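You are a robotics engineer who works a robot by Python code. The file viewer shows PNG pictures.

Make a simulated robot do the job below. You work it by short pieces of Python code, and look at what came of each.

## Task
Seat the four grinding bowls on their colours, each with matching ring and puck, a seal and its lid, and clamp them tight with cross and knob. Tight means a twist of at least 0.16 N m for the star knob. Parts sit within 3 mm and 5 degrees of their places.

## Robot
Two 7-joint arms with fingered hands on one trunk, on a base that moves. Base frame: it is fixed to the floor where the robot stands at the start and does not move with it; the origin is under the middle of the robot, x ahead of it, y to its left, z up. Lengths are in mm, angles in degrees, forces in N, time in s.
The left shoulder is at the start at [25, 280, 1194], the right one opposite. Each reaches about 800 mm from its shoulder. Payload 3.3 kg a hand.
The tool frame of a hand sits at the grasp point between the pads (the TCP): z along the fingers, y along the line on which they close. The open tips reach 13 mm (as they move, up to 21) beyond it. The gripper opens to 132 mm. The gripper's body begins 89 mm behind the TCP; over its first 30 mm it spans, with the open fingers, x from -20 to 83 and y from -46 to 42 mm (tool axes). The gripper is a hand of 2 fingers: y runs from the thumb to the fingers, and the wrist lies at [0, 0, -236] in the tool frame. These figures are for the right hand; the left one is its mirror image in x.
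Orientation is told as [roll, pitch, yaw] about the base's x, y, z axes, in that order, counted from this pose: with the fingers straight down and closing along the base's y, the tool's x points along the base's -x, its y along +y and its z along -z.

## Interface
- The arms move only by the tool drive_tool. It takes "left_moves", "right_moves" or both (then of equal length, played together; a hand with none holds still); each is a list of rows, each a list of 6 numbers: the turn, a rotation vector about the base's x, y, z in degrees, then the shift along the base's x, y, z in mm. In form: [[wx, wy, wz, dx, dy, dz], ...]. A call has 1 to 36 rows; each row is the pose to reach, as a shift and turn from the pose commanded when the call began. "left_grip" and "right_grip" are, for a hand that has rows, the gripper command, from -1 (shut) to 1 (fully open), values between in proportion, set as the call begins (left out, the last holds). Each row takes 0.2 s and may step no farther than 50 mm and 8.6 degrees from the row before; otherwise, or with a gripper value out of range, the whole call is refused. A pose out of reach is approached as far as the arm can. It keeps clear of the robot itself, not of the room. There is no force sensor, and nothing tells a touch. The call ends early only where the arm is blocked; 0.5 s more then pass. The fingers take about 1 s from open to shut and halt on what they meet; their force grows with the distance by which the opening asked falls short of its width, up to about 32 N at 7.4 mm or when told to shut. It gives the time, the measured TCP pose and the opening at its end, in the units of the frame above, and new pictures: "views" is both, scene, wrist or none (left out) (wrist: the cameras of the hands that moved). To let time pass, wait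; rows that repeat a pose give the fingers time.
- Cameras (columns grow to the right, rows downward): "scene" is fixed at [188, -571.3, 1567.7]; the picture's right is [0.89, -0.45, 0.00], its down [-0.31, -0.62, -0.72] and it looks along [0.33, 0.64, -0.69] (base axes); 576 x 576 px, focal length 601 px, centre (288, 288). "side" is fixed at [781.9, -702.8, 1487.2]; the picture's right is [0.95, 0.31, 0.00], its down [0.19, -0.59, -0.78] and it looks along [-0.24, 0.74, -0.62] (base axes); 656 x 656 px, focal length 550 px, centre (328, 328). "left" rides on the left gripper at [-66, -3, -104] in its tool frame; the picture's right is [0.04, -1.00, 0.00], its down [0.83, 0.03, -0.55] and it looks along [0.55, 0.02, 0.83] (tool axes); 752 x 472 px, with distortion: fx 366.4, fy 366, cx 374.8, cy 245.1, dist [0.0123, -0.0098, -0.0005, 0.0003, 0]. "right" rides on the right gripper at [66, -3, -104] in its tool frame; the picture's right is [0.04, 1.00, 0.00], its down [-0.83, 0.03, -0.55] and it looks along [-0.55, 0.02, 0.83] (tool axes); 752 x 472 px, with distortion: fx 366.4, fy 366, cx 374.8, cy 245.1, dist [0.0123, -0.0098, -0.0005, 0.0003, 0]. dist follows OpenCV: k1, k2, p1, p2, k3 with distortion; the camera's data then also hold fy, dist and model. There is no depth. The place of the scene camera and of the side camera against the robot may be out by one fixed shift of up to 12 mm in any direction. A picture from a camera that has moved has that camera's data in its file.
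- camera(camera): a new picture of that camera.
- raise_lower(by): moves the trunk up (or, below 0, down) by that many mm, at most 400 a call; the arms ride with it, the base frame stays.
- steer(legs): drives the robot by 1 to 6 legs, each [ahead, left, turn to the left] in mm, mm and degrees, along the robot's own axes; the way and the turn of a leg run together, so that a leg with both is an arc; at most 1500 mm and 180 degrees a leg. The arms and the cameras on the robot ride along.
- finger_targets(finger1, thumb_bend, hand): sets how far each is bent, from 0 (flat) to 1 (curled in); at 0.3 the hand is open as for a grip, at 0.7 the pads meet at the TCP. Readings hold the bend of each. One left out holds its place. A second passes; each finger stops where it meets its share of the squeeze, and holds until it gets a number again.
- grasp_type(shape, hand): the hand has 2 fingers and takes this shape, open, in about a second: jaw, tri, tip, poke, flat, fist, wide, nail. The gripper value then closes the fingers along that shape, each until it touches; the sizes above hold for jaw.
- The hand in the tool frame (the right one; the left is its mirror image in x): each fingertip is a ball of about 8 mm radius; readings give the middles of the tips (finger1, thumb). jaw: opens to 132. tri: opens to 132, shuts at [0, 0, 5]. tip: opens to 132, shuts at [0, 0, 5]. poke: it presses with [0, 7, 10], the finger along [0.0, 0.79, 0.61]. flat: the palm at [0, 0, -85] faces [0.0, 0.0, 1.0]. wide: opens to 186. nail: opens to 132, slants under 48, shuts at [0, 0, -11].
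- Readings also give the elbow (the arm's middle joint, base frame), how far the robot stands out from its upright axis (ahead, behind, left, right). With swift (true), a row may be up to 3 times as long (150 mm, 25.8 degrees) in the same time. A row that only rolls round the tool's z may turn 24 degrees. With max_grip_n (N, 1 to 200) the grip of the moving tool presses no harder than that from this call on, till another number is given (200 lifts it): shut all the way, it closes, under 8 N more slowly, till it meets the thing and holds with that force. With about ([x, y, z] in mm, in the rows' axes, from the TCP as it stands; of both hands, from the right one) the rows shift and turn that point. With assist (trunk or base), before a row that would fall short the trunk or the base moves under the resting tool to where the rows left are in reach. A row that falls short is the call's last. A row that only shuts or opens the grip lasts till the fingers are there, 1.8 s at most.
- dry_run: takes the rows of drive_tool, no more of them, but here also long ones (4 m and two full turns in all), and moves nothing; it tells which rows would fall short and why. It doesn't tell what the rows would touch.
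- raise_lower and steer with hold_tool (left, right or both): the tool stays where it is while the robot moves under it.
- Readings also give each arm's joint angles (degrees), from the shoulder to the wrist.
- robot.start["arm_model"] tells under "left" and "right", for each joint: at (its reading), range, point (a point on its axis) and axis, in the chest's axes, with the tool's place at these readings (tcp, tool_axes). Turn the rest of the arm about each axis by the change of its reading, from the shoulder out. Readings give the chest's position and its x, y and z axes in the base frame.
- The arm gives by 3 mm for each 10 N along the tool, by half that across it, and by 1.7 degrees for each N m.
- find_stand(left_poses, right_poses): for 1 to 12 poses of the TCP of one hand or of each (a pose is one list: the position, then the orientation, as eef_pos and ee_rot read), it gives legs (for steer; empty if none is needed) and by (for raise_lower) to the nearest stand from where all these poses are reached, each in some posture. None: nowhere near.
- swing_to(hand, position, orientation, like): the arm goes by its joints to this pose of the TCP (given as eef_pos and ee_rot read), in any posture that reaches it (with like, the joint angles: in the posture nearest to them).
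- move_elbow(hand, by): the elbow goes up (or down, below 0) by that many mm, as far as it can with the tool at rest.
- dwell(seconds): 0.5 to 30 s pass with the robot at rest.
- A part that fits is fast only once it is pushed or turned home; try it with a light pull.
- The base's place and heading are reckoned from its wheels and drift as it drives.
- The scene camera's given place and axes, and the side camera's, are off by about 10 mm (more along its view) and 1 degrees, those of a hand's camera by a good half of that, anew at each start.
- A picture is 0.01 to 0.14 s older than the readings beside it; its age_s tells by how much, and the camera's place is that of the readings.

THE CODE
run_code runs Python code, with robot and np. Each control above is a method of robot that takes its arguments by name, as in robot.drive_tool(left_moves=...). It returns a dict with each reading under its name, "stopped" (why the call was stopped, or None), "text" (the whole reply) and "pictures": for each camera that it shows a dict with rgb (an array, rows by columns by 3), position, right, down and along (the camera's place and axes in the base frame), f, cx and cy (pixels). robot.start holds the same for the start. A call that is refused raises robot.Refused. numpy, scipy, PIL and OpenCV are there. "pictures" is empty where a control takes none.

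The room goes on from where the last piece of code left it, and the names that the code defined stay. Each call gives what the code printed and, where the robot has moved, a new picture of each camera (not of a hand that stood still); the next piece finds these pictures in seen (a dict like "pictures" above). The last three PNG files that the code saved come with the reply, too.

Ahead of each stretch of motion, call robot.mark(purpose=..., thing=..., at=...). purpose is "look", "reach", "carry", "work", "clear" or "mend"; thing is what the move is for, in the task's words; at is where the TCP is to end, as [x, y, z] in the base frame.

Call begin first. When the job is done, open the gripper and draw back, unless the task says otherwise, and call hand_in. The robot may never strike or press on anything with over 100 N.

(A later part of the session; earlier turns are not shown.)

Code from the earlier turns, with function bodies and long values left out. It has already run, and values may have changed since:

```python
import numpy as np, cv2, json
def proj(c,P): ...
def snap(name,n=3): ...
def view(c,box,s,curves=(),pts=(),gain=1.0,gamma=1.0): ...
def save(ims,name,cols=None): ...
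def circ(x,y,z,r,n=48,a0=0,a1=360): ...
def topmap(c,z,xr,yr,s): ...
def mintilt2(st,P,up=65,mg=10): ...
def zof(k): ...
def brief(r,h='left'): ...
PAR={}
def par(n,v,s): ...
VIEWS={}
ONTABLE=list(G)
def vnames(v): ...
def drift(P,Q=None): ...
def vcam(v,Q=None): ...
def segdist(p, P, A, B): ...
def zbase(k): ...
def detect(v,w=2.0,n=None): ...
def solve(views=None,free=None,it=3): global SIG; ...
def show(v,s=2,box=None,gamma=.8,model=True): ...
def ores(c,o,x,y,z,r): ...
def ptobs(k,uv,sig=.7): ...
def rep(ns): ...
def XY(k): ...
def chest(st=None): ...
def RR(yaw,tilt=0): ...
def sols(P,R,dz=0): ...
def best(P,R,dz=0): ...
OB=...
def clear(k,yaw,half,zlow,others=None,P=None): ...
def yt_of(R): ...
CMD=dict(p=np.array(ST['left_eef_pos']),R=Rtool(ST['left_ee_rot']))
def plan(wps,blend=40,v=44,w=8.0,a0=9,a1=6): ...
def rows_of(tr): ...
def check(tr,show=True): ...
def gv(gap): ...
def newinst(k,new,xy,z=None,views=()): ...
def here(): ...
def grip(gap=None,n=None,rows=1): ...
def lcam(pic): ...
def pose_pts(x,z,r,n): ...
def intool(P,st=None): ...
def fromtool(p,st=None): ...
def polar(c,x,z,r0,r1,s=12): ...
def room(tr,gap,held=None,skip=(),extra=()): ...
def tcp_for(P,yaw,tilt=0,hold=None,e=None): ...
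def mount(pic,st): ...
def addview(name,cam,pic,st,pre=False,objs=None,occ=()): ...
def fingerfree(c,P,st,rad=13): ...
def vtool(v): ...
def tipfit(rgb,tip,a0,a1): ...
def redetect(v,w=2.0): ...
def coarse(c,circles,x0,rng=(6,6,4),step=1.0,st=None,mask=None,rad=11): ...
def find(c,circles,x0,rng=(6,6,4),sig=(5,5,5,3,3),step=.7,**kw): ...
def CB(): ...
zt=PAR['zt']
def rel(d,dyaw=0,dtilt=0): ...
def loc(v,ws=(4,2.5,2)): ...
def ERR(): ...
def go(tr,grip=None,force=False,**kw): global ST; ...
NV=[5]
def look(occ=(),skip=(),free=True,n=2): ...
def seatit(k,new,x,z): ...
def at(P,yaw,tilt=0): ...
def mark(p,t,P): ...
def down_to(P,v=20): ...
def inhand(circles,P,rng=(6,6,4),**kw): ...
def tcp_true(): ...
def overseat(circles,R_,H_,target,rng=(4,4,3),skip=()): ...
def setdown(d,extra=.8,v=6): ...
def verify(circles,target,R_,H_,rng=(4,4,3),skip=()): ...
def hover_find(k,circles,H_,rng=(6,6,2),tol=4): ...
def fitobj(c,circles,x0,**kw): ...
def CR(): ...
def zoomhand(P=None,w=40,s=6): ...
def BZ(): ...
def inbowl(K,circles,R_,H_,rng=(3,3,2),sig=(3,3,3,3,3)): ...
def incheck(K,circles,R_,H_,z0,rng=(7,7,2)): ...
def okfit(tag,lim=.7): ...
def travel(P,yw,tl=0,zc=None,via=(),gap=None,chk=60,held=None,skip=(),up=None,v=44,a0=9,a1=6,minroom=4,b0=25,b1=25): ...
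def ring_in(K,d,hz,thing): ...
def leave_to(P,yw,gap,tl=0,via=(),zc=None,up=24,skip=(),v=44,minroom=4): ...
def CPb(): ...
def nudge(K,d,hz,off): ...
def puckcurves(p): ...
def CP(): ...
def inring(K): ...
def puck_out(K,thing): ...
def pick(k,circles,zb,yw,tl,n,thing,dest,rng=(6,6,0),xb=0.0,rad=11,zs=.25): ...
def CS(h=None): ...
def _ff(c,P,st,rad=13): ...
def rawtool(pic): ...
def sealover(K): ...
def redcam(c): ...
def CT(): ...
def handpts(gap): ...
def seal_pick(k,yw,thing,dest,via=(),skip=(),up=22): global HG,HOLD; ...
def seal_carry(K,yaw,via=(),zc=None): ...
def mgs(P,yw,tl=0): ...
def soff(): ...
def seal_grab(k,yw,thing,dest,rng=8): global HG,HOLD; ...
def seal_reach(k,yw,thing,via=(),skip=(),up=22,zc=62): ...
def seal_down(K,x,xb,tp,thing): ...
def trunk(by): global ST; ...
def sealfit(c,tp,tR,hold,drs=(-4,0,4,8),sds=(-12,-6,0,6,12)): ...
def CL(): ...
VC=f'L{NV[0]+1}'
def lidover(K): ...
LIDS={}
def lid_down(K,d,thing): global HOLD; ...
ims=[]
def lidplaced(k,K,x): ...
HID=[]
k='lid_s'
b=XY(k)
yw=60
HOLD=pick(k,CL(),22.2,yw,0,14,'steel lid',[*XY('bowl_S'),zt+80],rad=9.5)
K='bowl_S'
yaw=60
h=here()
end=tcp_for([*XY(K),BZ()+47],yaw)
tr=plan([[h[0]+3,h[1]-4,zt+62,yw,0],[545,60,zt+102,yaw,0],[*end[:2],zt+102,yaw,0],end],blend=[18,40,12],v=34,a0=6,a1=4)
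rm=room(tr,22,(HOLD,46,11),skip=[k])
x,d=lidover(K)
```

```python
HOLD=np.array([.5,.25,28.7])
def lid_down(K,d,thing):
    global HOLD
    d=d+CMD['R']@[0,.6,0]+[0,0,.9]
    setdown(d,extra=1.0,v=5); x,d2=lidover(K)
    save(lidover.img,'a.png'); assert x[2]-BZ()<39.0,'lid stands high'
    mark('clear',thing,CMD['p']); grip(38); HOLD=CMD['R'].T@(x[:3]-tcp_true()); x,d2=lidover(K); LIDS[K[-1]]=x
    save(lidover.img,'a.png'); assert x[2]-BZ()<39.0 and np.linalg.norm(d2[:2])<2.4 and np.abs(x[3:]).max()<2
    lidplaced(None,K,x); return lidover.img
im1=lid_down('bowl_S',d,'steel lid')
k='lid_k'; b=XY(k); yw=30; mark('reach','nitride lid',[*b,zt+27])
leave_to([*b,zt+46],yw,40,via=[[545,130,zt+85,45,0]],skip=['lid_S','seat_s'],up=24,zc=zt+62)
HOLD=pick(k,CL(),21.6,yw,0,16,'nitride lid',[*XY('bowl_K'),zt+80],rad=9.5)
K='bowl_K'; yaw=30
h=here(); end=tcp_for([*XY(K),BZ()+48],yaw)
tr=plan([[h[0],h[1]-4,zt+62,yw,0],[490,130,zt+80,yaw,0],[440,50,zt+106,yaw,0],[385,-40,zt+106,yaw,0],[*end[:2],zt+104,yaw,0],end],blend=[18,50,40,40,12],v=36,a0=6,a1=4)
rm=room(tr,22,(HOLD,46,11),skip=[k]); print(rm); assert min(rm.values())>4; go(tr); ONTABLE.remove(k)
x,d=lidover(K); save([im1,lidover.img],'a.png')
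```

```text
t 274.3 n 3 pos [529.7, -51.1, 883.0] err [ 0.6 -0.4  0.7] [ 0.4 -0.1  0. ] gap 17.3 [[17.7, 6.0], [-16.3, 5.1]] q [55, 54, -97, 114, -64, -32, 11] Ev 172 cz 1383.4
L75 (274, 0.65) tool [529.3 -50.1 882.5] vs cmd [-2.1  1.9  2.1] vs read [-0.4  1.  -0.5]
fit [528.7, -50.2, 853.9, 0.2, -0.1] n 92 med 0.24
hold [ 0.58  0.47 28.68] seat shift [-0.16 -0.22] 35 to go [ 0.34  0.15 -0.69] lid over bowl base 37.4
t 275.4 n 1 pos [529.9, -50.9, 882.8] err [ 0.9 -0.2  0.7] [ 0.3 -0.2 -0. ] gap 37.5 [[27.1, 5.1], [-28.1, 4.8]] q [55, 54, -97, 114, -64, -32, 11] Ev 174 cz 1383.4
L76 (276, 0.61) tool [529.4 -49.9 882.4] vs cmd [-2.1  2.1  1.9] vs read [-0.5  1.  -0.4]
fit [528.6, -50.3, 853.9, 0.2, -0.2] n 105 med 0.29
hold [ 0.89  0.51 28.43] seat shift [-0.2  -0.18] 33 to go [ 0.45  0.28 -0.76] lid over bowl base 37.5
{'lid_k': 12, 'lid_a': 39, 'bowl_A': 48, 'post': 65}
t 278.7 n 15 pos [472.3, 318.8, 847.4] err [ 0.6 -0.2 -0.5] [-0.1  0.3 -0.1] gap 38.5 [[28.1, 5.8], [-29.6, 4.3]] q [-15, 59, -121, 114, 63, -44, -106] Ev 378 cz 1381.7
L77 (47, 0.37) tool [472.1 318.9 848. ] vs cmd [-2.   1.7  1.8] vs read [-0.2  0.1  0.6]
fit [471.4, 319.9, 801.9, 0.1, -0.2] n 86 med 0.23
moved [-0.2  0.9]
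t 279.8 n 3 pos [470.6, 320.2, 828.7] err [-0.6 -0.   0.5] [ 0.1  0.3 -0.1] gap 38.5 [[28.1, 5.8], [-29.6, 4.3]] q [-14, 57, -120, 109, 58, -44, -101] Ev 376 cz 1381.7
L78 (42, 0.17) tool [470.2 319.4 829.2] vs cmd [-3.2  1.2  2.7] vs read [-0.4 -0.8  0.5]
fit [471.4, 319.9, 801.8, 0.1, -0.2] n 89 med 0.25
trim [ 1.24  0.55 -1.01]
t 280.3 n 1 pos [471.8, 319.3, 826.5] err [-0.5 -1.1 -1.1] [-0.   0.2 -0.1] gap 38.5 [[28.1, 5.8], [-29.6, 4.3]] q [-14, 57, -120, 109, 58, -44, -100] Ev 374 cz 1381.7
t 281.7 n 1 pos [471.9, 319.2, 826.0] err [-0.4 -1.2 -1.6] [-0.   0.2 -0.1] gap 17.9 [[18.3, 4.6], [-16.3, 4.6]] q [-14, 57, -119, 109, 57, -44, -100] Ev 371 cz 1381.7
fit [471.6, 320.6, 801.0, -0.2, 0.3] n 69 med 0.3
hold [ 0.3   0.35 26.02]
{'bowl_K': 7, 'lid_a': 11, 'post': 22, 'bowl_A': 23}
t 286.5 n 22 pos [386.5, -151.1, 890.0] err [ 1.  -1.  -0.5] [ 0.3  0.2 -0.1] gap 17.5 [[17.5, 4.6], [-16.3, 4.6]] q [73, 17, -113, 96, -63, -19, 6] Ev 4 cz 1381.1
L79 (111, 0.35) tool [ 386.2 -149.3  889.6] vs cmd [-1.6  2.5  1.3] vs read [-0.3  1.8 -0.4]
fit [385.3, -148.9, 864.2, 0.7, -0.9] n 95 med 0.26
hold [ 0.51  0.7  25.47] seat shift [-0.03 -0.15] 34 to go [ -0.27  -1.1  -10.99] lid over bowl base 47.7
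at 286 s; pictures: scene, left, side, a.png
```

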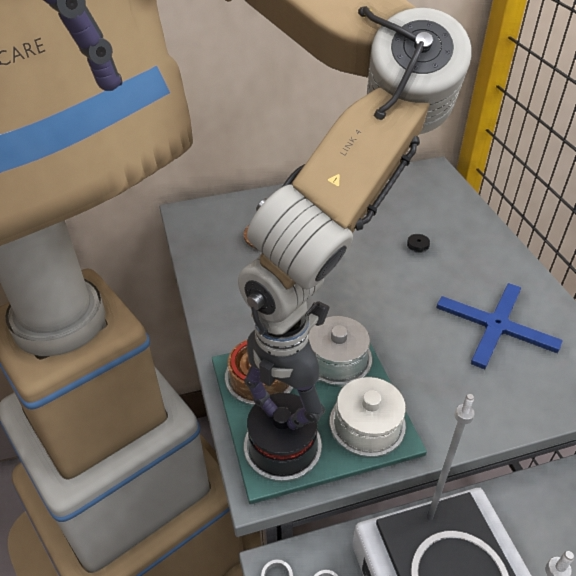

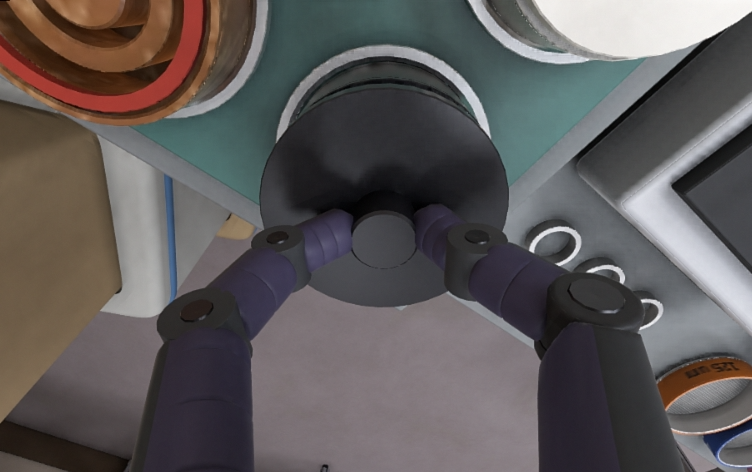

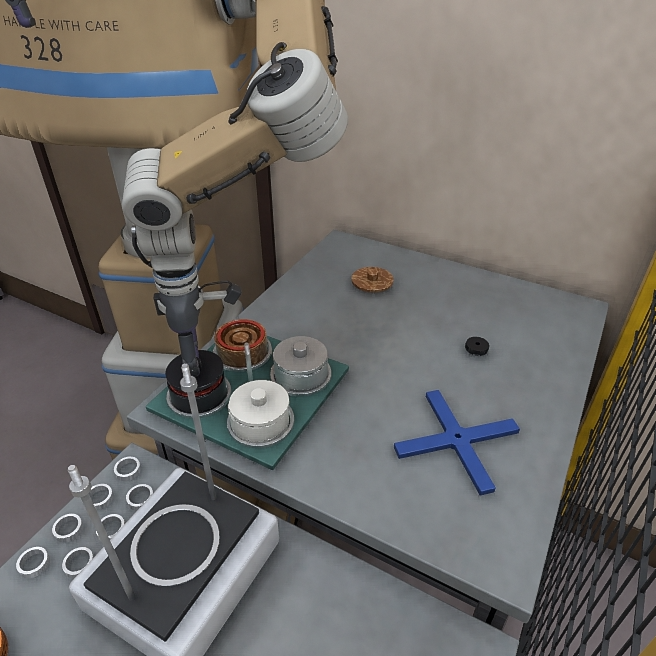

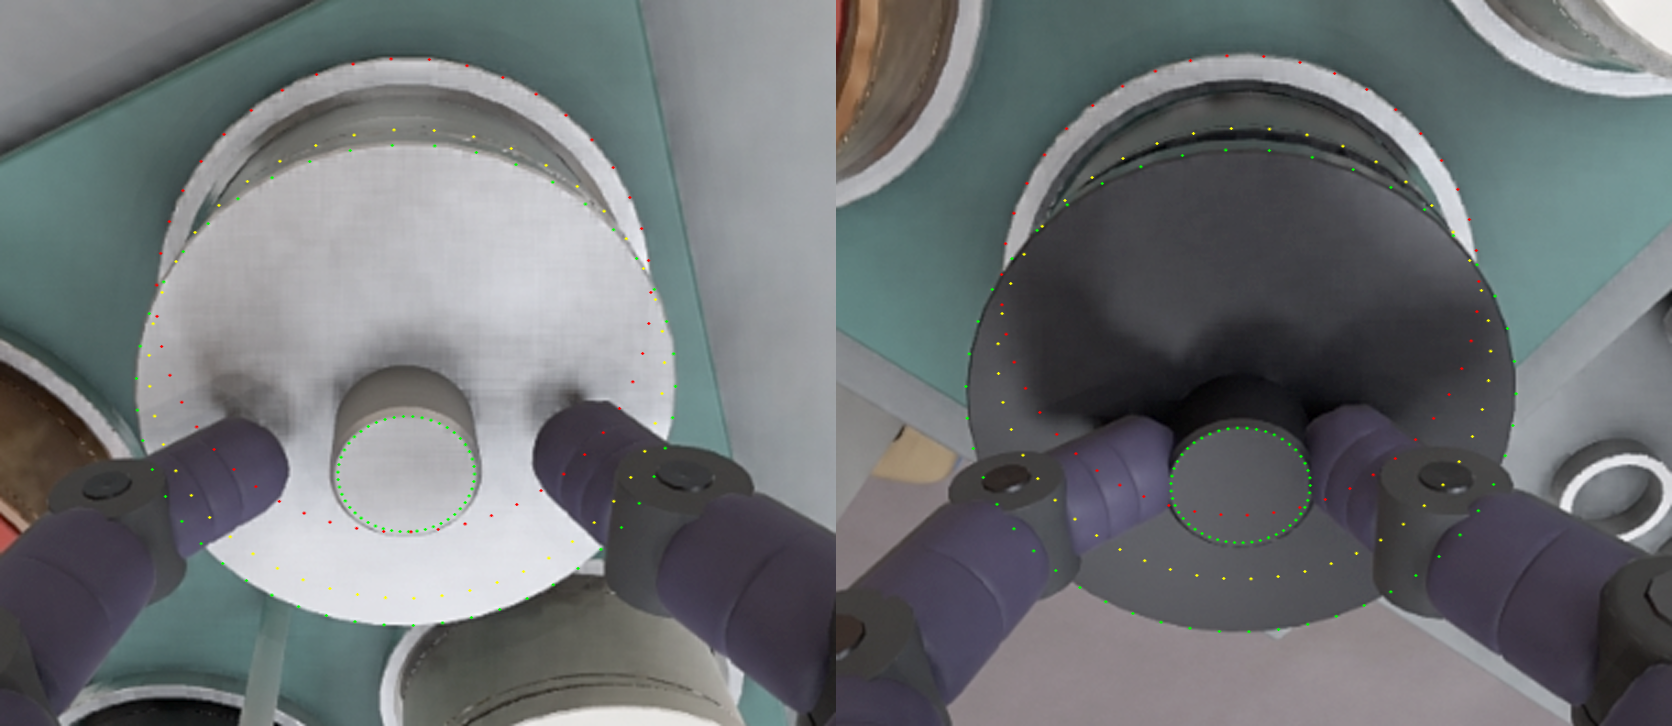

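```python
im1=lid_down('bowl_K',d+[0,0,.5]-CMD['R']@[0,.3,0],'nitride lid')
k='lid_a'; b=XY(k); yw=45; mark('reach','agate lid',[*b,zt+27])
leave_to([*b,zt+46],yw,40,via=[[395,-30,zt+108,32,0],[510,120,zt+88,40,0]],skip=['lid_K','seat_k'],up=22,zc=zt+62)
HOLD=pick(k,CL(),22.2,yw,0,16,'agate lid',[*XY('bowl_A'),zt+80],rad=9.5)
K='bowl_A'; yaw=45
h=here(); end=tcp_for([*XY(K),BZ()+48],yaw)
tr=plan([[h[0],h[1]-4,zt+62,yw,0],[515,160,zt+82,yaw,0],[450,55,zt+104,yaw,0],[*end[:2],zt+103,yaw,0],end],blend=[18,50,40,12],v=36,a0=6,a1=4)
rm=room(tr,22,(HOLD,46,11),skip=[k]); print(rm); assert min(rm.values())>4; go(tr); ONTABLE.remove(k)
x,d=lidover(K); save([im1,lidover.img],'a.png')
```

```text
t 287.6 n 4 pos [385.6, -151.6, 879.3] err [ 0.4 -0.8 -0.4] [ 0.1  0.2 -0.1] gap 17.8 [[17.5, 4.6], [-15.9, 4.2]] q [72, 16, -114, 94, -62, -19, 4] Ev 3 cz 1381.2
L80 (105, 0.41) tool [ 385.4 -150.3  879.3] vs cmd [-2.   2.3  1.5] vs read [-0.2  1.3 -0. ]
fit [384.3, -150.0, 853.9, 0.5, -0.5] n 91 med 0.31
hold [ 0.79  0.69 25.33] seat shift [-0.03 -0.07] 34 to go [ 0.71  0.05 -0.79] lid over bowl base 37.5
t 288.8 n 1 pos [385.5, -152.0, 878.8] err [ 0.3 -1.3 -0.8] [ 0.1  0.2 -0.1] gap 38.5 [[28.2, 5.7], [-27.8, 4.8]] q [72, 16, -114, 94, -62, -19, 4] Ev 5 cz 1381.2
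L81 (104, 0.4) tool [ 385.4 -150.6  878.8] vs cmd [-2.   2.1  1.1] vs read [-0.1  1.4  0. ]
fit [384.2, -150.0, 853.9, 0.3, -0.5] n 104 med 0.36
hold [ 0.65  0.96 24.99] seat shift [-0.02 -0.07] 34 to go [ 0.77  0.03 -0.7 ] lid over bowl base 37.4
{'lid_a': 12, 'post': 31, 'bowl_A': 32, 'lid_S': 50}
t 292.4 n 17 pos [569.9, 286.2, 847.7] err [ 0.3 -2.5 -0.2] [-0.1 -0.1  0. ] gap 40.1 [[28.2, 5.7], [-27.8, 4.8]] q [1, 76, -123, 114, 38, -33, -72] Ev 352 cz 1381.1
L82 None tool [569.3 287.8 847.8] vs cmd [-2.5  1.2  1.5] vs read [-0.6  1.6  0.1]
fit [570.1, 290.2, 801.5, 0.2, -0.2] n 99 med 0.45
moved [0.5 1.5]
t 293.3 n 3 pos [570.9, 289.0, 829.5] err [ 0.4 -2.1  0.8] [-0.1 -0.1  0. ] gap 40.1 [[28.2, 5.7], [-27.8, 4.8]] q [1, 74, -123, 109, 37, -33, -69] Ev 348 cz 1381.1
L83 None tool [570.4 290.4 828.9] vs cmd [-2.1  1.3  1.5] vs read [-0.5  1.4 -0.6]
fit [570.0, 290.5, 801.6, 0.4, -0.3] n 99 med 0.41
trim [-0.37  0.08 -0.32]
t 294.8 n 1 pos [571.0, 289.2, 829.1] err [ 0.6 -1.6  0.3] [-0.1 -0.1  0. ] gap 20.0 [[18.2, 5.2], [-16.8, 4.0]] q [1, 73, -123, 109, 37, -33, -69] Ev 344 cz 1381.1
fit [569.2, 290.6, 800.8, 0.2, -0.1] n 75 med 0.27
hold [ 0.6   0.57 27.44]
{'bowl_A': 7, 'lid_S': 31, 'lid_K': 32, 'post': 36}
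t 298.8 n 18 pos [407.6, -28.7, 891.6] err [-0.8  0.1 -0.3] [0.1 0.1 0. ] gap 19.4 [[17.6, 5.5], [-15.6, 4.2]] q [66, 26, -117, 122, -68, -38, 36] Ev 45 cz 1382.8
L84 (157, 0.41) tool [407.9 -29.  891.5] vs cmd [-2.6  1.6  1. ] vs read [ 0.3 -0.3 -0.1]
fit [406.8, -28.6, 863.5, -0.8, 0.6] n 81 med 0.36
hold [ 0.61  1.1  27.99] seat shift [-0.31  0.11] 34 to go [  0.59  -0.14 -10.34] lid over bowl base 47.0
at 299 s; pictures: scene, left, side, a.png
```

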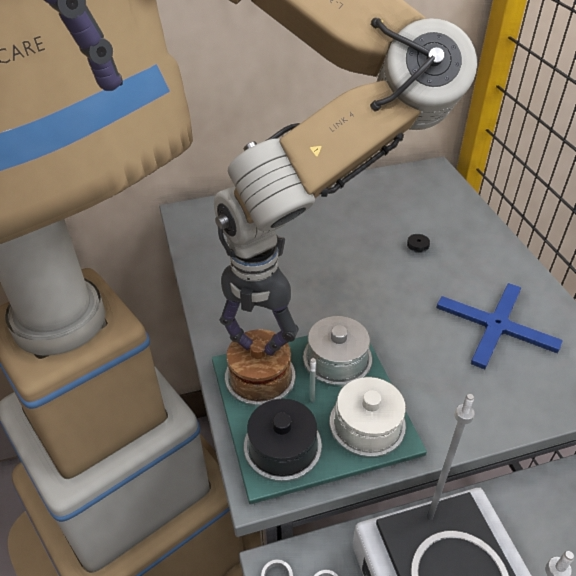

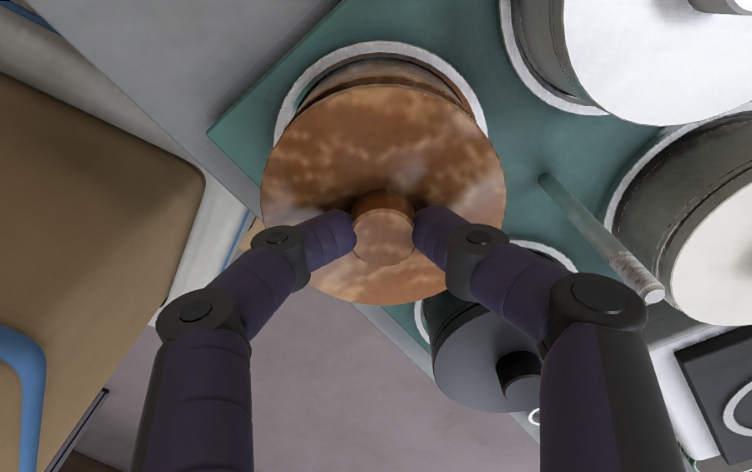

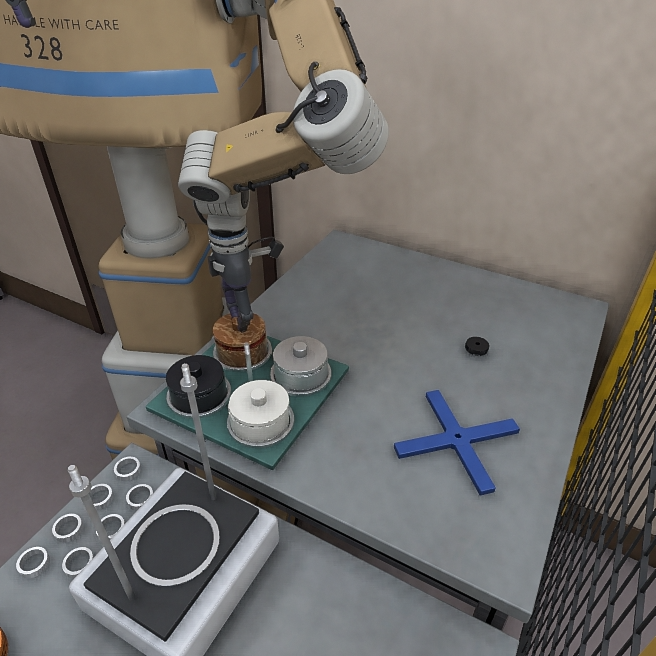

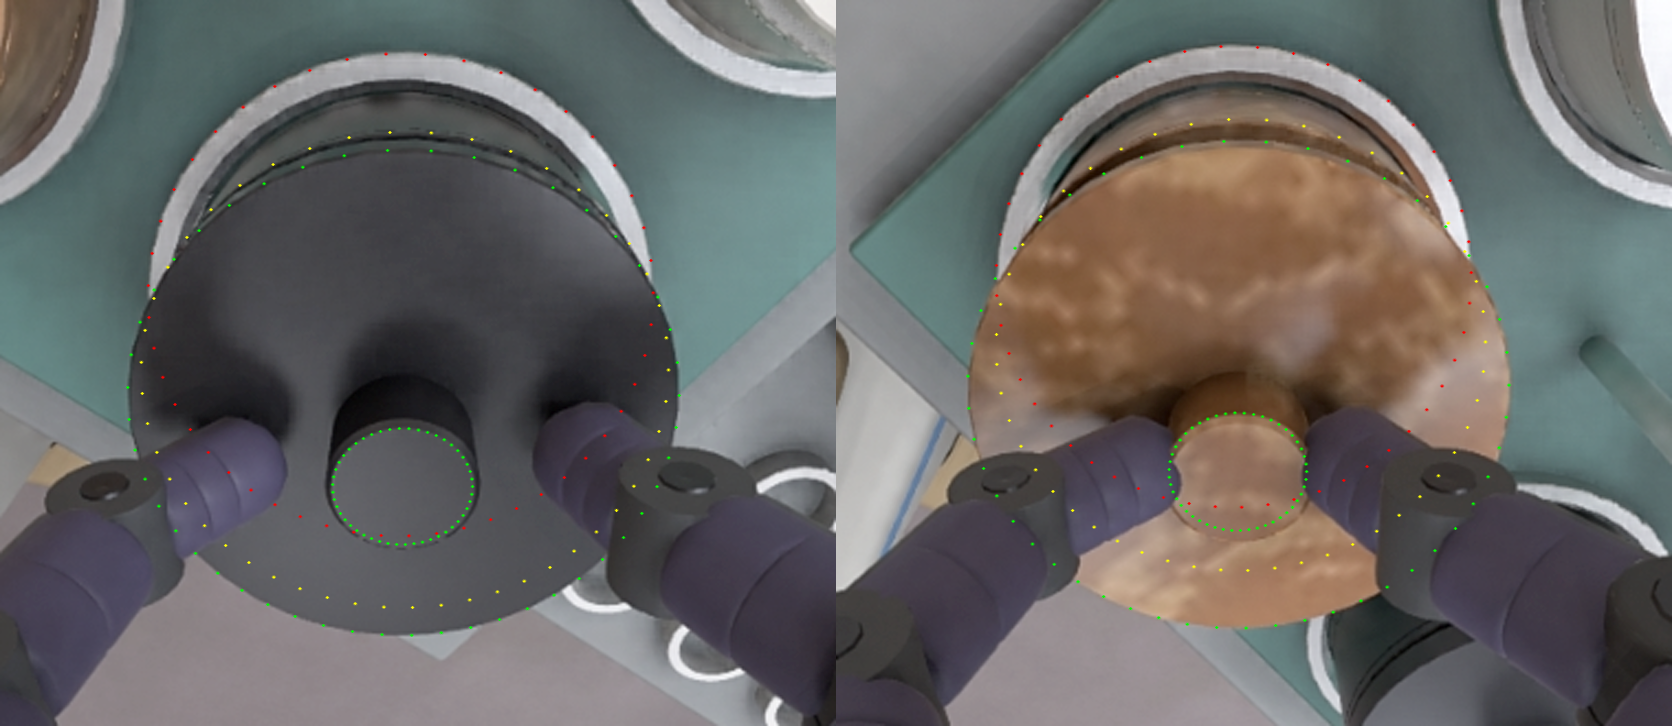

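```python
im1=lid_down('bowl_A',d-CMD['R']@[0,.5,0],'agate lid')
PT=np.r_[XY('post'),zt+PAR['postH']]; print(PT)
ims=[]
for n in['L25','L26','L34','L36','L43','L74','L84',f'L{NV[0]}']:
    c=vcam(VIEWS[n]); u=proj(c,PT-[0,0,8])[0].round(); print(n,u,round(np.linalg.norm(PT-c['p'])))
    ims.append(view(c,(u[0]-45,u[1]-45,u[0]+45,u[1]+45),4,[circ(*PT,4,24)],[PT],gamma=.9))
save(ims,'a.png',4)
c=vcam(VIEWS[VC]); save(topmap(c,zt+10,(700,860),(-200,10),4),'b.png')
```

```text
t 299.9 n 4 pos [408.8, -28.8, 881.9] err [0.1 0.3 0.6] [0.1 0.1 0. ] gap 19.4 [[17.6, 5.5], [-15.6, 4.2]] q [65, 27, -117, 120, -66, -38, 33] Ev 53 cz 1382.8
L85 (143, 0.37) tool [408.8 -29.2 881.5] vs cmd [-2.2  1.4  1.5] vs read [ 0.  -0.4 -0.4]
fit [407.4, -29.1, 854.4, 0.3, -0.4] n 77 med 0.33
hold [ 0.96  1.09 27.14] seat shift [-0.23  0.09] 34 to go [-0.04  0.31 -1.24] lid over bowl base 37.9
t 300.9 n 1 pos [410.4, -29.0, 881.0] err [ 1.7  0.3 -0.4] [0.1 0.1 0. ] gap 39.1 [[27.2, 5.5], [-28.6, 4.0]] q [65, 27, -118, 120, -66, -38, 33] Ev 55 cz 1382.8
L86 (149, 0.47) tool [409.3 -28.7 881.6] vs cmd [-1.7  1.9  1.5] vs read [-1.1  0.3  0.6]
fit [407.3, -29.3, 854.2, 0.2, -0.5] n 93 med 0.26
hold [ 1.89  0.98 27.39] seat shift [-0.19  0.1 ] 34 to go [ 0.09  0.56 -1.05] lid over bowl base 37.7
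[ 456.63604019 -100.13859353  908.28821969]
L25 [ 49. 258.] 121
L26 [ 45. 254.] 119
L34 [65. 22.] 89
L36 [31. 20.] 86
L43 [685. 325.] 137
L74 [309. 408.] 175
L84 [641. 280.] 148
L86 [656. 303.] 142
at 301 s; pictures: scene, left, side, a.png, b.png
```

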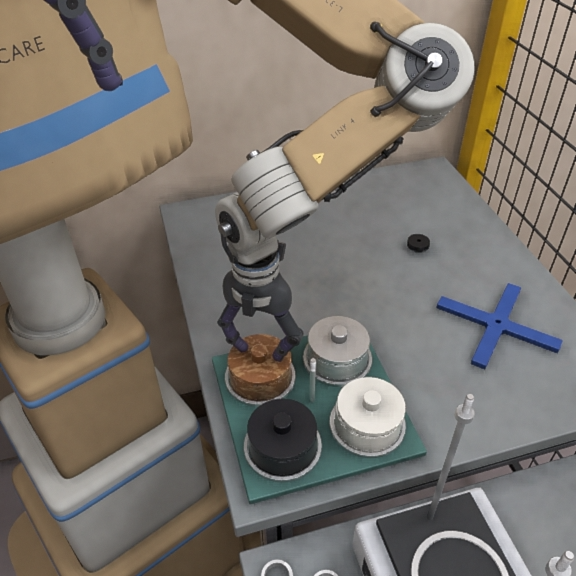

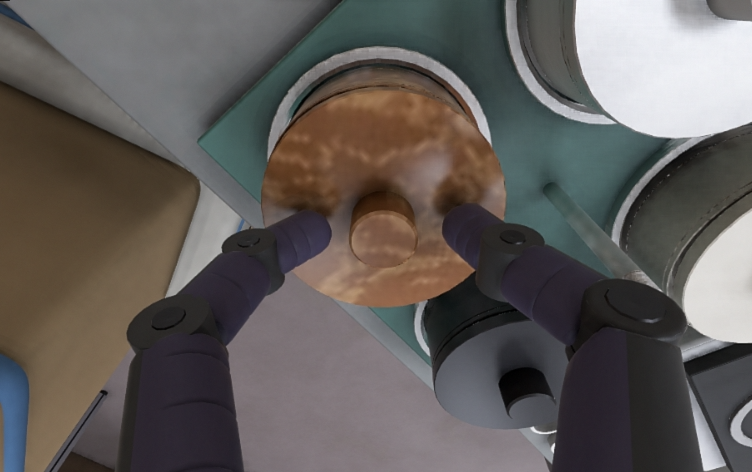

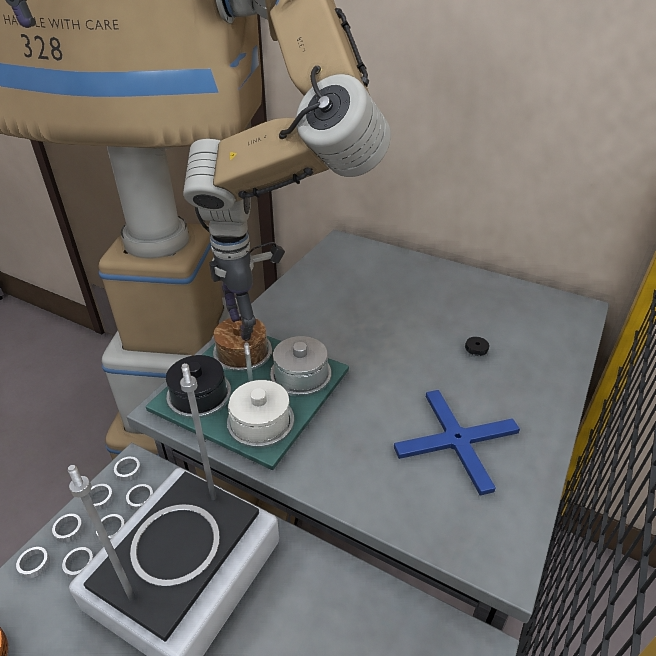

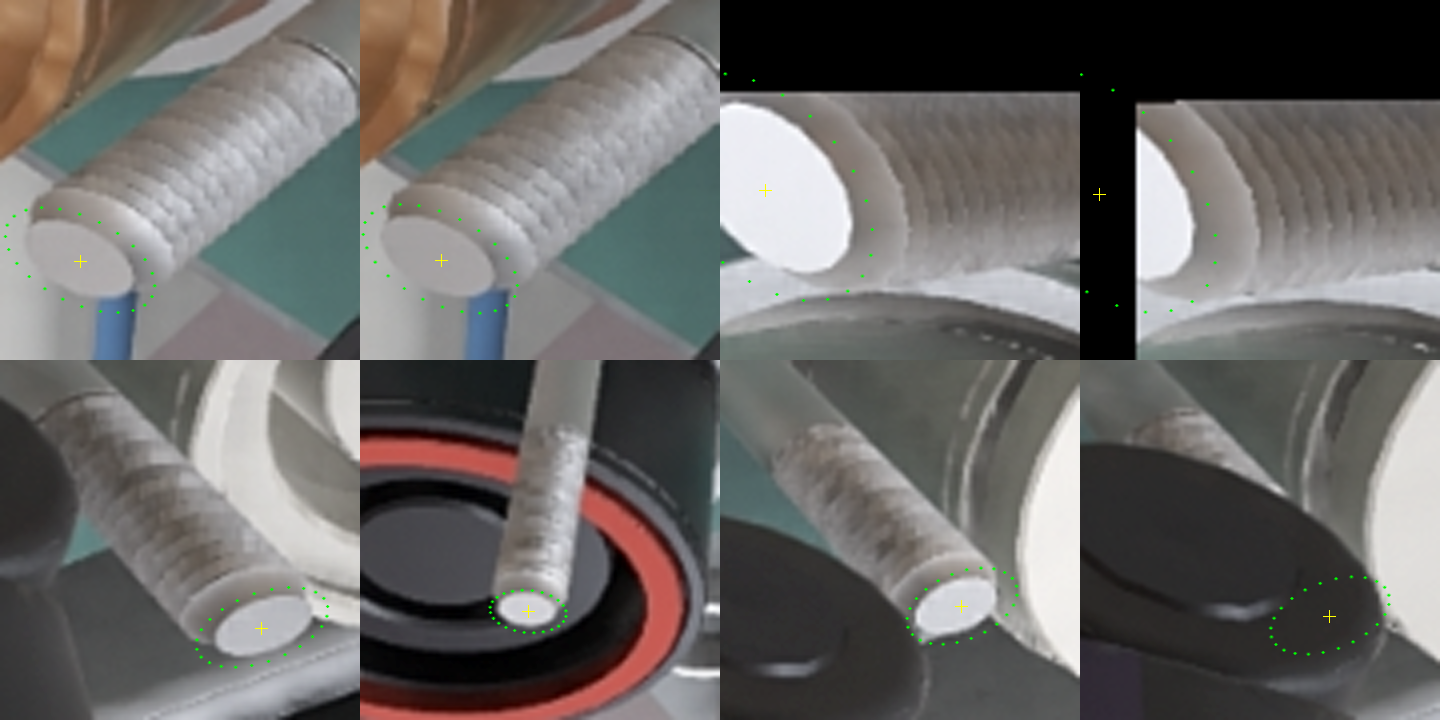

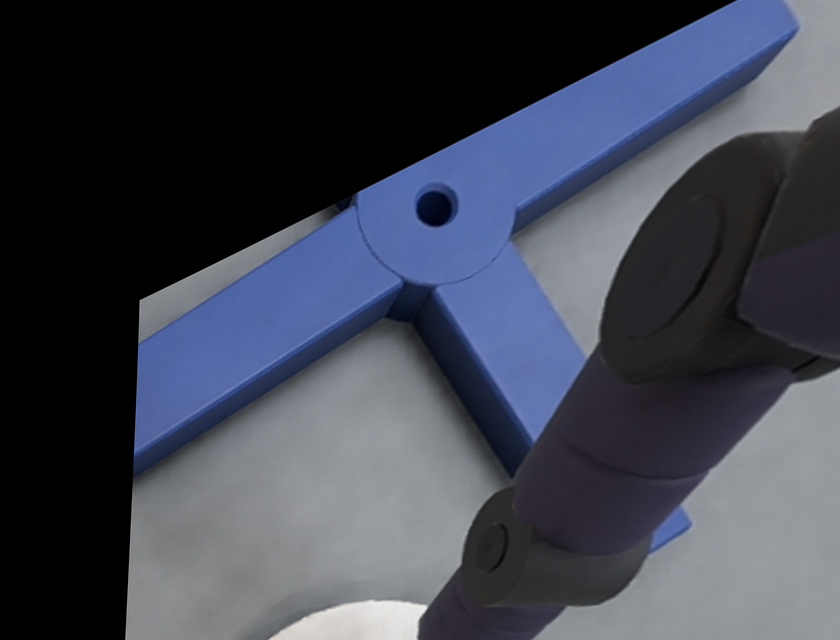

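```python
import inspect
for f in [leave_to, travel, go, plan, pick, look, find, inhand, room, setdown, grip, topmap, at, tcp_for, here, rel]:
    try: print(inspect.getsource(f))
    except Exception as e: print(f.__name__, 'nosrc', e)
print(here(), ONTABLE.keys())
```

```text
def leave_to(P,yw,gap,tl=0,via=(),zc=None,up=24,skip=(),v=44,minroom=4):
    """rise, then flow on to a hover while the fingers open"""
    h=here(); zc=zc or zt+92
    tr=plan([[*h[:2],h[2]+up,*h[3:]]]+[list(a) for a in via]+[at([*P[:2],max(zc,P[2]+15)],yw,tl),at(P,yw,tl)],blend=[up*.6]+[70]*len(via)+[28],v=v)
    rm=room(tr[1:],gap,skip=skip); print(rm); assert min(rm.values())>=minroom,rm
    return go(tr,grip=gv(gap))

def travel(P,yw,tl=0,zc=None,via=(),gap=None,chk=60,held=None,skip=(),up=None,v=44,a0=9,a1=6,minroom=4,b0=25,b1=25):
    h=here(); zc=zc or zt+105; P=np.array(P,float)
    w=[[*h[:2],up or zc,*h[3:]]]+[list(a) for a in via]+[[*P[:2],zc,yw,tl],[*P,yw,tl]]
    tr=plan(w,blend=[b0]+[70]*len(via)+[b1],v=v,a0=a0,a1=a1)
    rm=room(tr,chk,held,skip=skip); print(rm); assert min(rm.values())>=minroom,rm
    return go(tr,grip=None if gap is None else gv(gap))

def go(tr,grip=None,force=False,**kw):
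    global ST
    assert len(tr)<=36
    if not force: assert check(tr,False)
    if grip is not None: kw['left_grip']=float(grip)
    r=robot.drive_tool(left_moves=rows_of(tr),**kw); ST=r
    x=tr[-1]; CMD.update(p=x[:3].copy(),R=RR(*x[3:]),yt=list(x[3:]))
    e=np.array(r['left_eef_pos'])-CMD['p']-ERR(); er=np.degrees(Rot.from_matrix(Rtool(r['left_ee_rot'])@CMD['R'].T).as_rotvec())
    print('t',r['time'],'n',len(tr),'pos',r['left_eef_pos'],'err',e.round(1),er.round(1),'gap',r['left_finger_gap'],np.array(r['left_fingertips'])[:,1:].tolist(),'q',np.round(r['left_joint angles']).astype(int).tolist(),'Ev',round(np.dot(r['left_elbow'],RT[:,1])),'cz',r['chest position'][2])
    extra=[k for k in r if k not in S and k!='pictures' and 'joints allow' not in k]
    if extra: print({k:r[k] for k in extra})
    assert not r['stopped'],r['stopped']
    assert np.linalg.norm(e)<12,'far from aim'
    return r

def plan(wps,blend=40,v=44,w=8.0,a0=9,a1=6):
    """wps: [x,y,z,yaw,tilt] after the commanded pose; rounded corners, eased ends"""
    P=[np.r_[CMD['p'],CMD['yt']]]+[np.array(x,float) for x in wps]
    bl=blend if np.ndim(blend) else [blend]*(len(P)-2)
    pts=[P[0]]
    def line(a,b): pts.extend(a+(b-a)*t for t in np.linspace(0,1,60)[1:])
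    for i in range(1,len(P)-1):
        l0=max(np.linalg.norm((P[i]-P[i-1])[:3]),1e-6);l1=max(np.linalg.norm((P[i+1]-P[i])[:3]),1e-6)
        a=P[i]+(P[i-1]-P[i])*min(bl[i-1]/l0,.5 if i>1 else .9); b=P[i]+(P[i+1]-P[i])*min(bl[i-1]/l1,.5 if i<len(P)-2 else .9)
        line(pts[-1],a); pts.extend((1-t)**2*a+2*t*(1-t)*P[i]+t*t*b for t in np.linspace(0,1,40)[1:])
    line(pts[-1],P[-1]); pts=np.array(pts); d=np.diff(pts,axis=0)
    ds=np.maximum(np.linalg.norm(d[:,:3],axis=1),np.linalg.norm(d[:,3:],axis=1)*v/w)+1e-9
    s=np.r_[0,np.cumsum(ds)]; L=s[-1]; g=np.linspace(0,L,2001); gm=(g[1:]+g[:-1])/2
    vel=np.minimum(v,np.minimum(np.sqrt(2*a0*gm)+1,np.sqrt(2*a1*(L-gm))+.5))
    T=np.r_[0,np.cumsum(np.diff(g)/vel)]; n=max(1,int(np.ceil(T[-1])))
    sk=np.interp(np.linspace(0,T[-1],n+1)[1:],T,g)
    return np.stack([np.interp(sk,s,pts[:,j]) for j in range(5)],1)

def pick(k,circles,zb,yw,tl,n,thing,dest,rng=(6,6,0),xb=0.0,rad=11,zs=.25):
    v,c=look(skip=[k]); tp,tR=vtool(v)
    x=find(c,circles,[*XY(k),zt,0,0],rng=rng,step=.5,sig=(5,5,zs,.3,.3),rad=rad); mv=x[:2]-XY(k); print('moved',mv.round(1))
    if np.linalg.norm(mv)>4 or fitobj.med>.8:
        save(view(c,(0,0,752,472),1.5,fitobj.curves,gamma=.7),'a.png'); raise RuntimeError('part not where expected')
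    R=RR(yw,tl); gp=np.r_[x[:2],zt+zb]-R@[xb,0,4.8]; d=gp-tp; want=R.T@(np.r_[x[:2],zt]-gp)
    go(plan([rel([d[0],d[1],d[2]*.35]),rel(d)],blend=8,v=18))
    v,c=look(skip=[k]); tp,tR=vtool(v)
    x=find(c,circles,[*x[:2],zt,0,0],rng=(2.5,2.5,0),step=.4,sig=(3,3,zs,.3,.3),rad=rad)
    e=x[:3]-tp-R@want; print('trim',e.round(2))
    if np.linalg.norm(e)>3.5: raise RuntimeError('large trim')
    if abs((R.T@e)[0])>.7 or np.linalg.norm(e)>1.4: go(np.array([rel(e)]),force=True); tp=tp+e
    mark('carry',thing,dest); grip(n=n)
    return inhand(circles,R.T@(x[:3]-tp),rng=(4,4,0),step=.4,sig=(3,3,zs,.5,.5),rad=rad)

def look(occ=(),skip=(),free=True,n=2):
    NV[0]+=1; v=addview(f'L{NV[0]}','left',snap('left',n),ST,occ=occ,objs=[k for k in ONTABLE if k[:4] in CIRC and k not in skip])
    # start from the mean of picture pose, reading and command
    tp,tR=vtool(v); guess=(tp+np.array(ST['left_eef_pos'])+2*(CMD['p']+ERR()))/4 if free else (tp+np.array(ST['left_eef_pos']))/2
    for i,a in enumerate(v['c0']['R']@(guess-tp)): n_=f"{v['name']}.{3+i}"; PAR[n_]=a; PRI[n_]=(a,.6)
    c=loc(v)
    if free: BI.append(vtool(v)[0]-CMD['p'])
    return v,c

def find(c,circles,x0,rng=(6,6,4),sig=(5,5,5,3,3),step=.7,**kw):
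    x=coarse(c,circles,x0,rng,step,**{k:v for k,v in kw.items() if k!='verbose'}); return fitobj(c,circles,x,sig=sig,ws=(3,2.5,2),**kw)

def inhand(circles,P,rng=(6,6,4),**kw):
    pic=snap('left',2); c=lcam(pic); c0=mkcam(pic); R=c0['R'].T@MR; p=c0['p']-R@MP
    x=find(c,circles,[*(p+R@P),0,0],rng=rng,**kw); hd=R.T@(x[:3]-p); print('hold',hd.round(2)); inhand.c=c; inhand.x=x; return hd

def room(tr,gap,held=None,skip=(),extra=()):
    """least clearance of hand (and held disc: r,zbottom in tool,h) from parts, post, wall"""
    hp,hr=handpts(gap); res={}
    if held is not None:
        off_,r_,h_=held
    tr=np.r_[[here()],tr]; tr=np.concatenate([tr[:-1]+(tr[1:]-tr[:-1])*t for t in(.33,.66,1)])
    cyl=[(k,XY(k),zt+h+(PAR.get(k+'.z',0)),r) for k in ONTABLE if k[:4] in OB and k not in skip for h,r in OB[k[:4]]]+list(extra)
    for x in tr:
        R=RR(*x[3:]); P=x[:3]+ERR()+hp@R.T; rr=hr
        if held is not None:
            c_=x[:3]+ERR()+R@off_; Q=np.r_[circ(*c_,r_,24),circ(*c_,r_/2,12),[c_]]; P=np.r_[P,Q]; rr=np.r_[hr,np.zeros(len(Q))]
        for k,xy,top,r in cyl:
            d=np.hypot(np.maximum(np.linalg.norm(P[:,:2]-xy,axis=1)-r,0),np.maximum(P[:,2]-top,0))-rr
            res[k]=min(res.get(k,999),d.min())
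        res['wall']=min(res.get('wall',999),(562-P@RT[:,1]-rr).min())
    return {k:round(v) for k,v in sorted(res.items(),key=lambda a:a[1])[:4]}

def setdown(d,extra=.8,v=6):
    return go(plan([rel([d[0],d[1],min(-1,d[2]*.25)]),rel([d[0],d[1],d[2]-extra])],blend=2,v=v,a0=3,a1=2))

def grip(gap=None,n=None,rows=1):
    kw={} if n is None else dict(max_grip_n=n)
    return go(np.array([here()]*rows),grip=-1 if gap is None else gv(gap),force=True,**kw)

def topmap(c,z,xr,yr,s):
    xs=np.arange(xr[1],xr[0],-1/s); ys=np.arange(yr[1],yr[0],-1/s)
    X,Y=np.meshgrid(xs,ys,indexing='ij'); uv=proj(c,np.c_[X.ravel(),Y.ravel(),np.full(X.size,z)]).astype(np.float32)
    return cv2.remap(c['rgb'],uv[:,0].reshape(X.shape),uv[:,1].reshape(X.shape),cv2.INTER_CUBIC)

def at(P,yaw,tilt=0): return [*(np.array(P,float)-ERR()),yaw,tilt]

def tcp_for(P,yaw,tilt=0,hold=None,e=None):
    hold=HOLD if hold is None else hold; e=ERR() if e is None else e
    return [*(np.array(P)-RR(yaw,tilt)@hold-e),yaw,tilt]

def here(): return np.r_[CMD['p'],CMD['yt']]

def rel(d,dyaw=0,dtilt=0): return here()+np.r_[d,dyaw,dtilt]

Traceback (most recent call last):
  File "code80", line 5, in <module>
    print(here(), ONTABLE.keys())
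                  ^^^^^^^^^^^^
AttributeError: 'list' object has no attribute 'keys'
at 301 s; pictures: none, as the robot has not moved
```

```python
print(here(), ONTABLE, OB, VC, list(VIEWS.keys()) if isinstance(VIEWS,dict) else len(VIEWS))
from PIL import Image
s1=robot.camera(camera='side')['pictures']['side']; s2=robot.camera(camera='scene')['pictures']['scene']
Image.fromarray(s1['rgb']).resize((1312,1312),Image.BICUBIC).save('a.png'); Image.fromarray(s2['rgb']).resize((1152,1152),Image.BICUBIC).save('b.png')
```

```text
[411.02281023 -30.62275626 880.05860632  45.           0.        ] ['knob', 'seat_a', 'seat_s', 'seat_w', 'seat_k', 'cross', 'post', 'lid_W', 'lid_S', 'lid_K', 'lid_A'] {'bowl': [(41, 46)], 'ring': [(27, 29)], 'puck': [(27, 15)], 'lid_': [(11, 46), (27, 11.5)], 'seal': [(4, 42)], 'knob': [(17, 21)], 'post': [(108, 5)], 'seat': [(21, 54)]} L66 ['scene0', 'side0', 'right0', 'L1', 'R1', 'L2', 'L3', 'LT', 'L4', 'L5', 'L6', 'L7', 'L8', 'L9', 'L10', 'L11', 'L12', 'L13', 'L14', 'L15', 'L16', 'L17', 'L18', 'L19', 'L20', 'L21', 'L22', 'L23', 'L24', 'L25', 'L26', 'L27', 'L28', 'L29', 'L30', 'L31', 'L32', 'L33', 'L34', 'L35', 'L36', 'L37', 'L38', 'L39', 'L40', 'L41', 'L42', 'L43', 'L44', 'L45', 'L46', 'L47', 'L48', 'L49', 'L50', 'L51', 'L52', 'L53', 'L54', 'L55', 'L56', 'L57', 'L58', 'L59', 'L60', 'L61', 'L62', 'L63', 'L64', 'L65', 'L66', 'L67', 'L68', 'L69', 'L70', 'L71', 'L72', 'L73', 'L74', 'L75', 'L76', 'L77', 'L78', 'L79', 'L80', 'L81', 'L82', 'L83', 'L84', 'L85', 'L86']
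at 301 s; pictures: a.png, b.png
```

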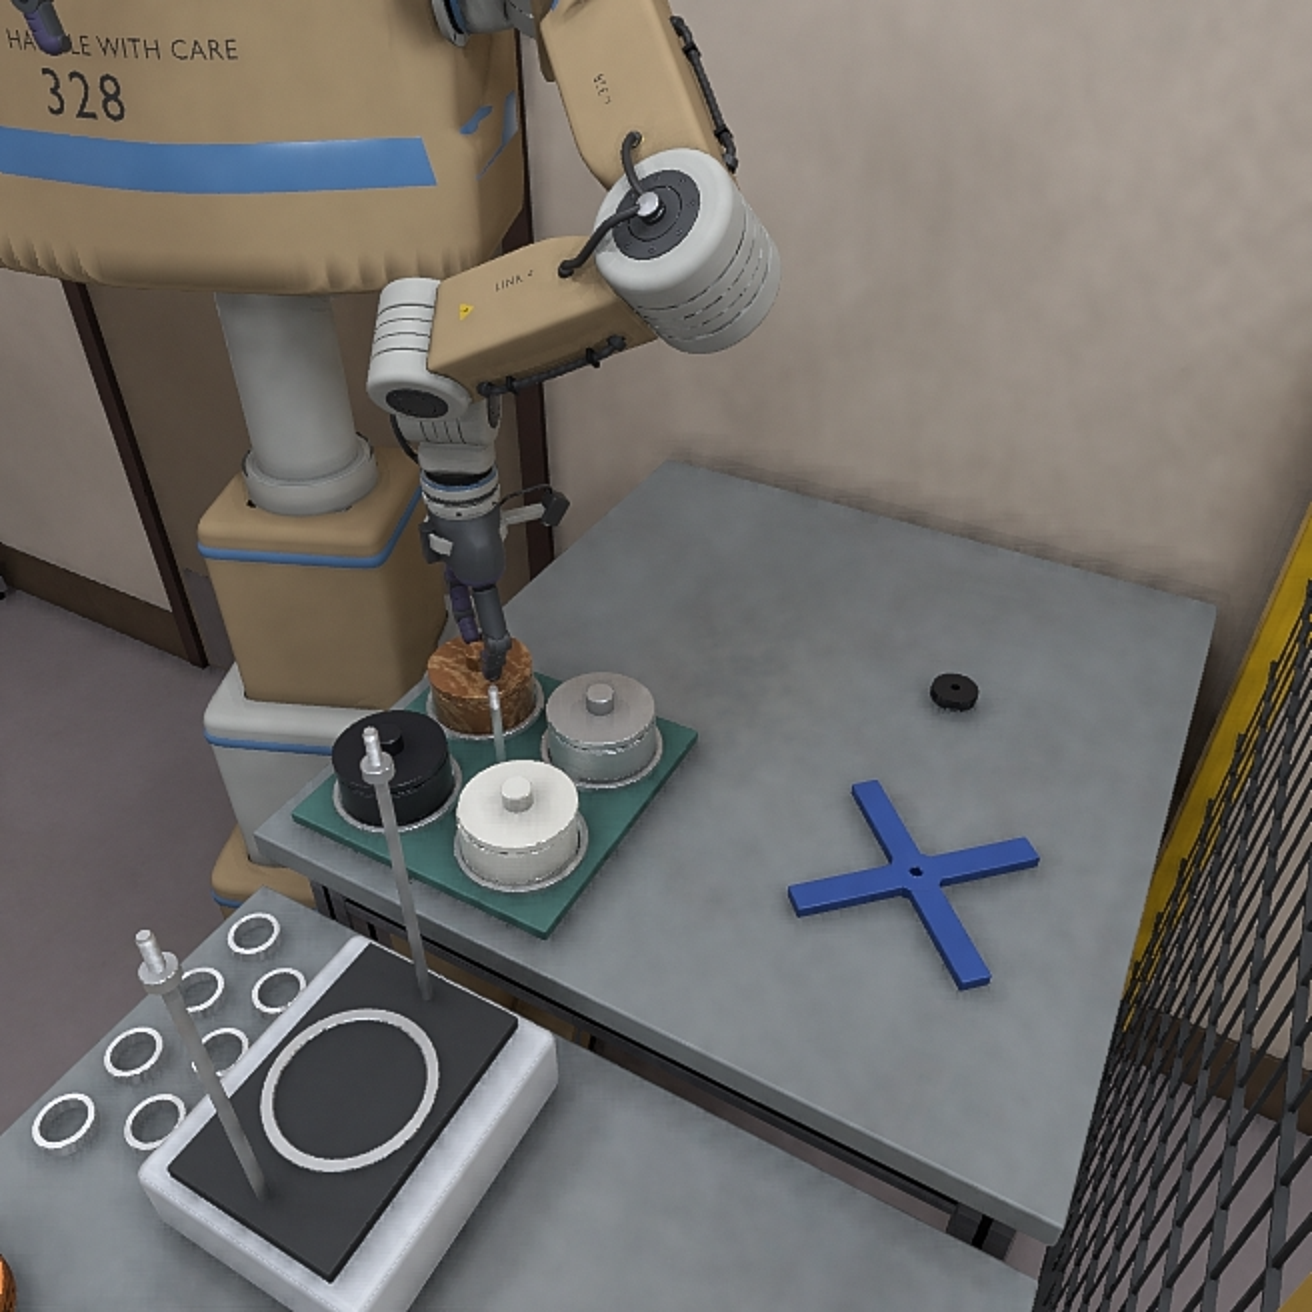

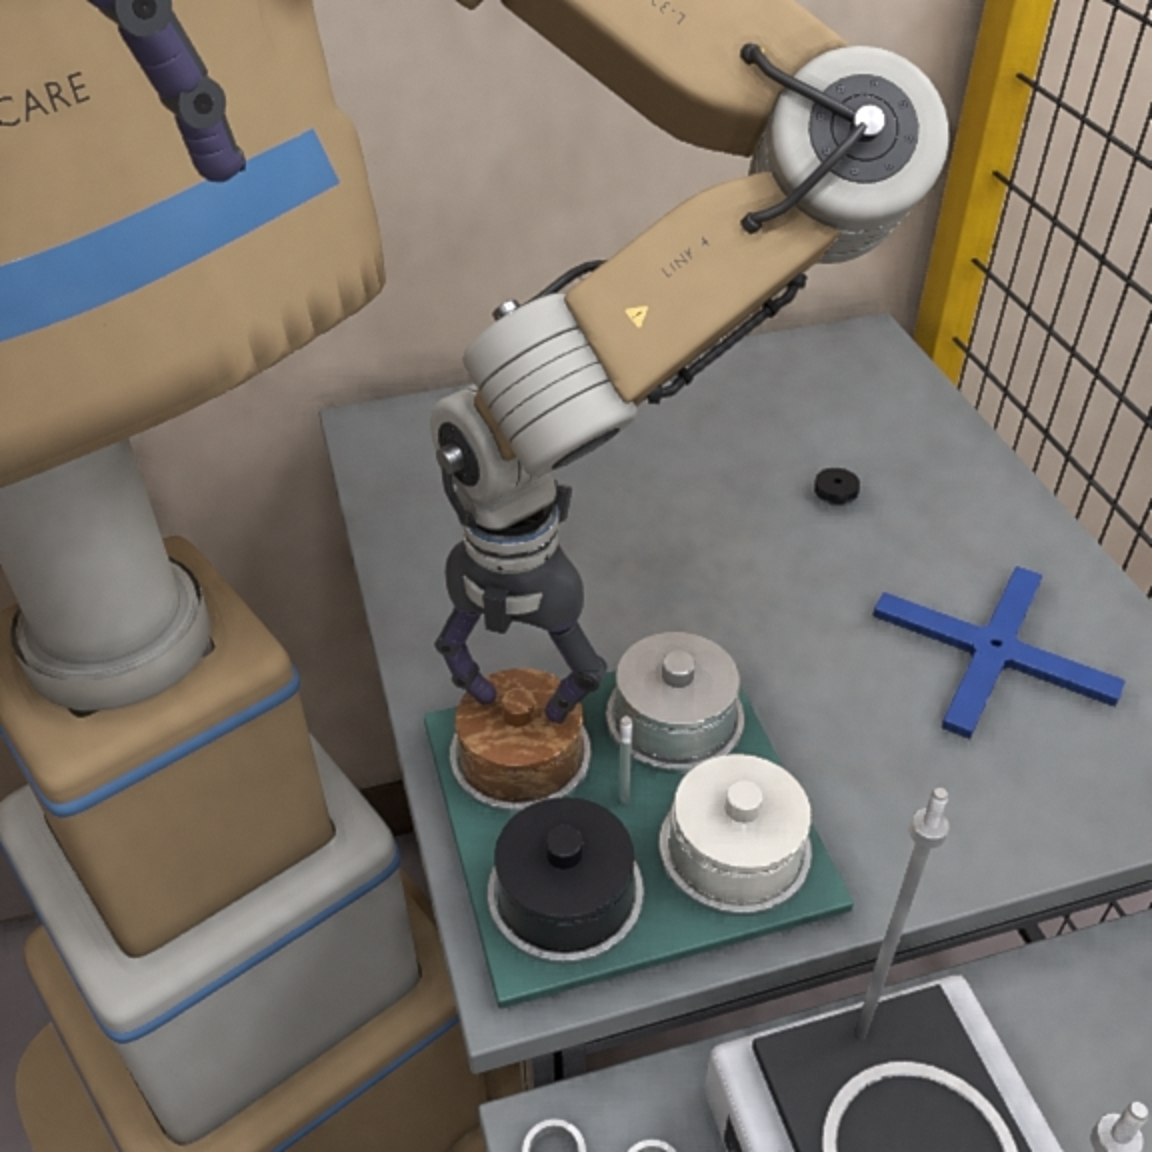

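```python
cx,cy=XY('cross'); print(cx,cy,XY('knob'))
res=[]
for n,v in VIEWS.items():
    try: c=vcam(v)
    except Exception as e: continue
    for nm,P in (('cross',[cx,cy,zt+10]),('knob',[*XY('knob'),zt+15])):
        q=(np.array(P)-c['p'])@c['R'].T
        if q[2]<=0 or abs(q[0]/q[2])>1.1 or abs(q[1]/q[2])>.7: continue
        u=proj(c,P)[0]
        if 10<u[0]<c['rgb'].shape[1]-10 and 10<u[1]<c['rgb'].shape[0]-10: res.append((nm,round(q[2]),n,u.round().tolist()))
for nm in ('cross','knob'): print([r[1:] for r in sorted(res) if r[0]==nm][:10])
```

```text
807.6711222923491 -98.52886659003336 [811.88202314 129.69043377]
[(158, 'L66', [718.0, 201.0]), (221, 'L9', [610.0, 384.0]), (237, 'L33', [452.0, 457.0]), (254, 'L32', [448.0, 423.0]), (275, 'L37', [474.0, 450.0]), (318, 'L53', [302.0, 451.0]), (538, 'L1', [98.0, 34.0]), (659, 'R1', [716.0, 103.0]), (731, 'right0', [328.0, 355.0]), (859, 'side0', [458.0, 436.0])]
[(128, 'L38', [680.0, 191.0]), (146, 'L37', [645.0, 165.0]), (162, 'L51', [23.0, 348.0]), (162, 'L52', [23.0, 348.0]), (183, 'L27', [576.0, 288.0]), (197, 'L45', [438.0, 408.0]), (207, 'L9', [226.0, 337.0]), (303, 'L35', [650.0, 459.0]), (304, 'L36', [650.0, 459.0]), (309, 'L34', [648.0, 452.0])]
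at 301 s; pictures: none, as the robot has not moved
```

```python
ims=[]
for n in ('L66','L9','L33','side0'):
    c=vcam(VIEWS[n]); ims.append(topmap(c,zt+10.5,(cx-120,cx+120),(cy-120,cy+120),2.6))
save(ims,'a.png',2)
ims=[]
for n in ('L38','L37','L27','L45','L51','L9'):
    c=vcam(VIEWS[n]); u=proj(c,[*XY('knob'),zt+9])[0]; q=np.linalg.norm(np.r_[XY('knob'),zt+9]-c['p']); w=min(75,round(366*36/q*1.1))
    im=view(c,(u[0]-w,u[1]-w,u[0]+w,u[1]+w),450/(2*w),gamma=.5); ims.append(im)
save(ims,'b.png',3)
```

```text
at 301 s; pictures: a.png, b.png
```

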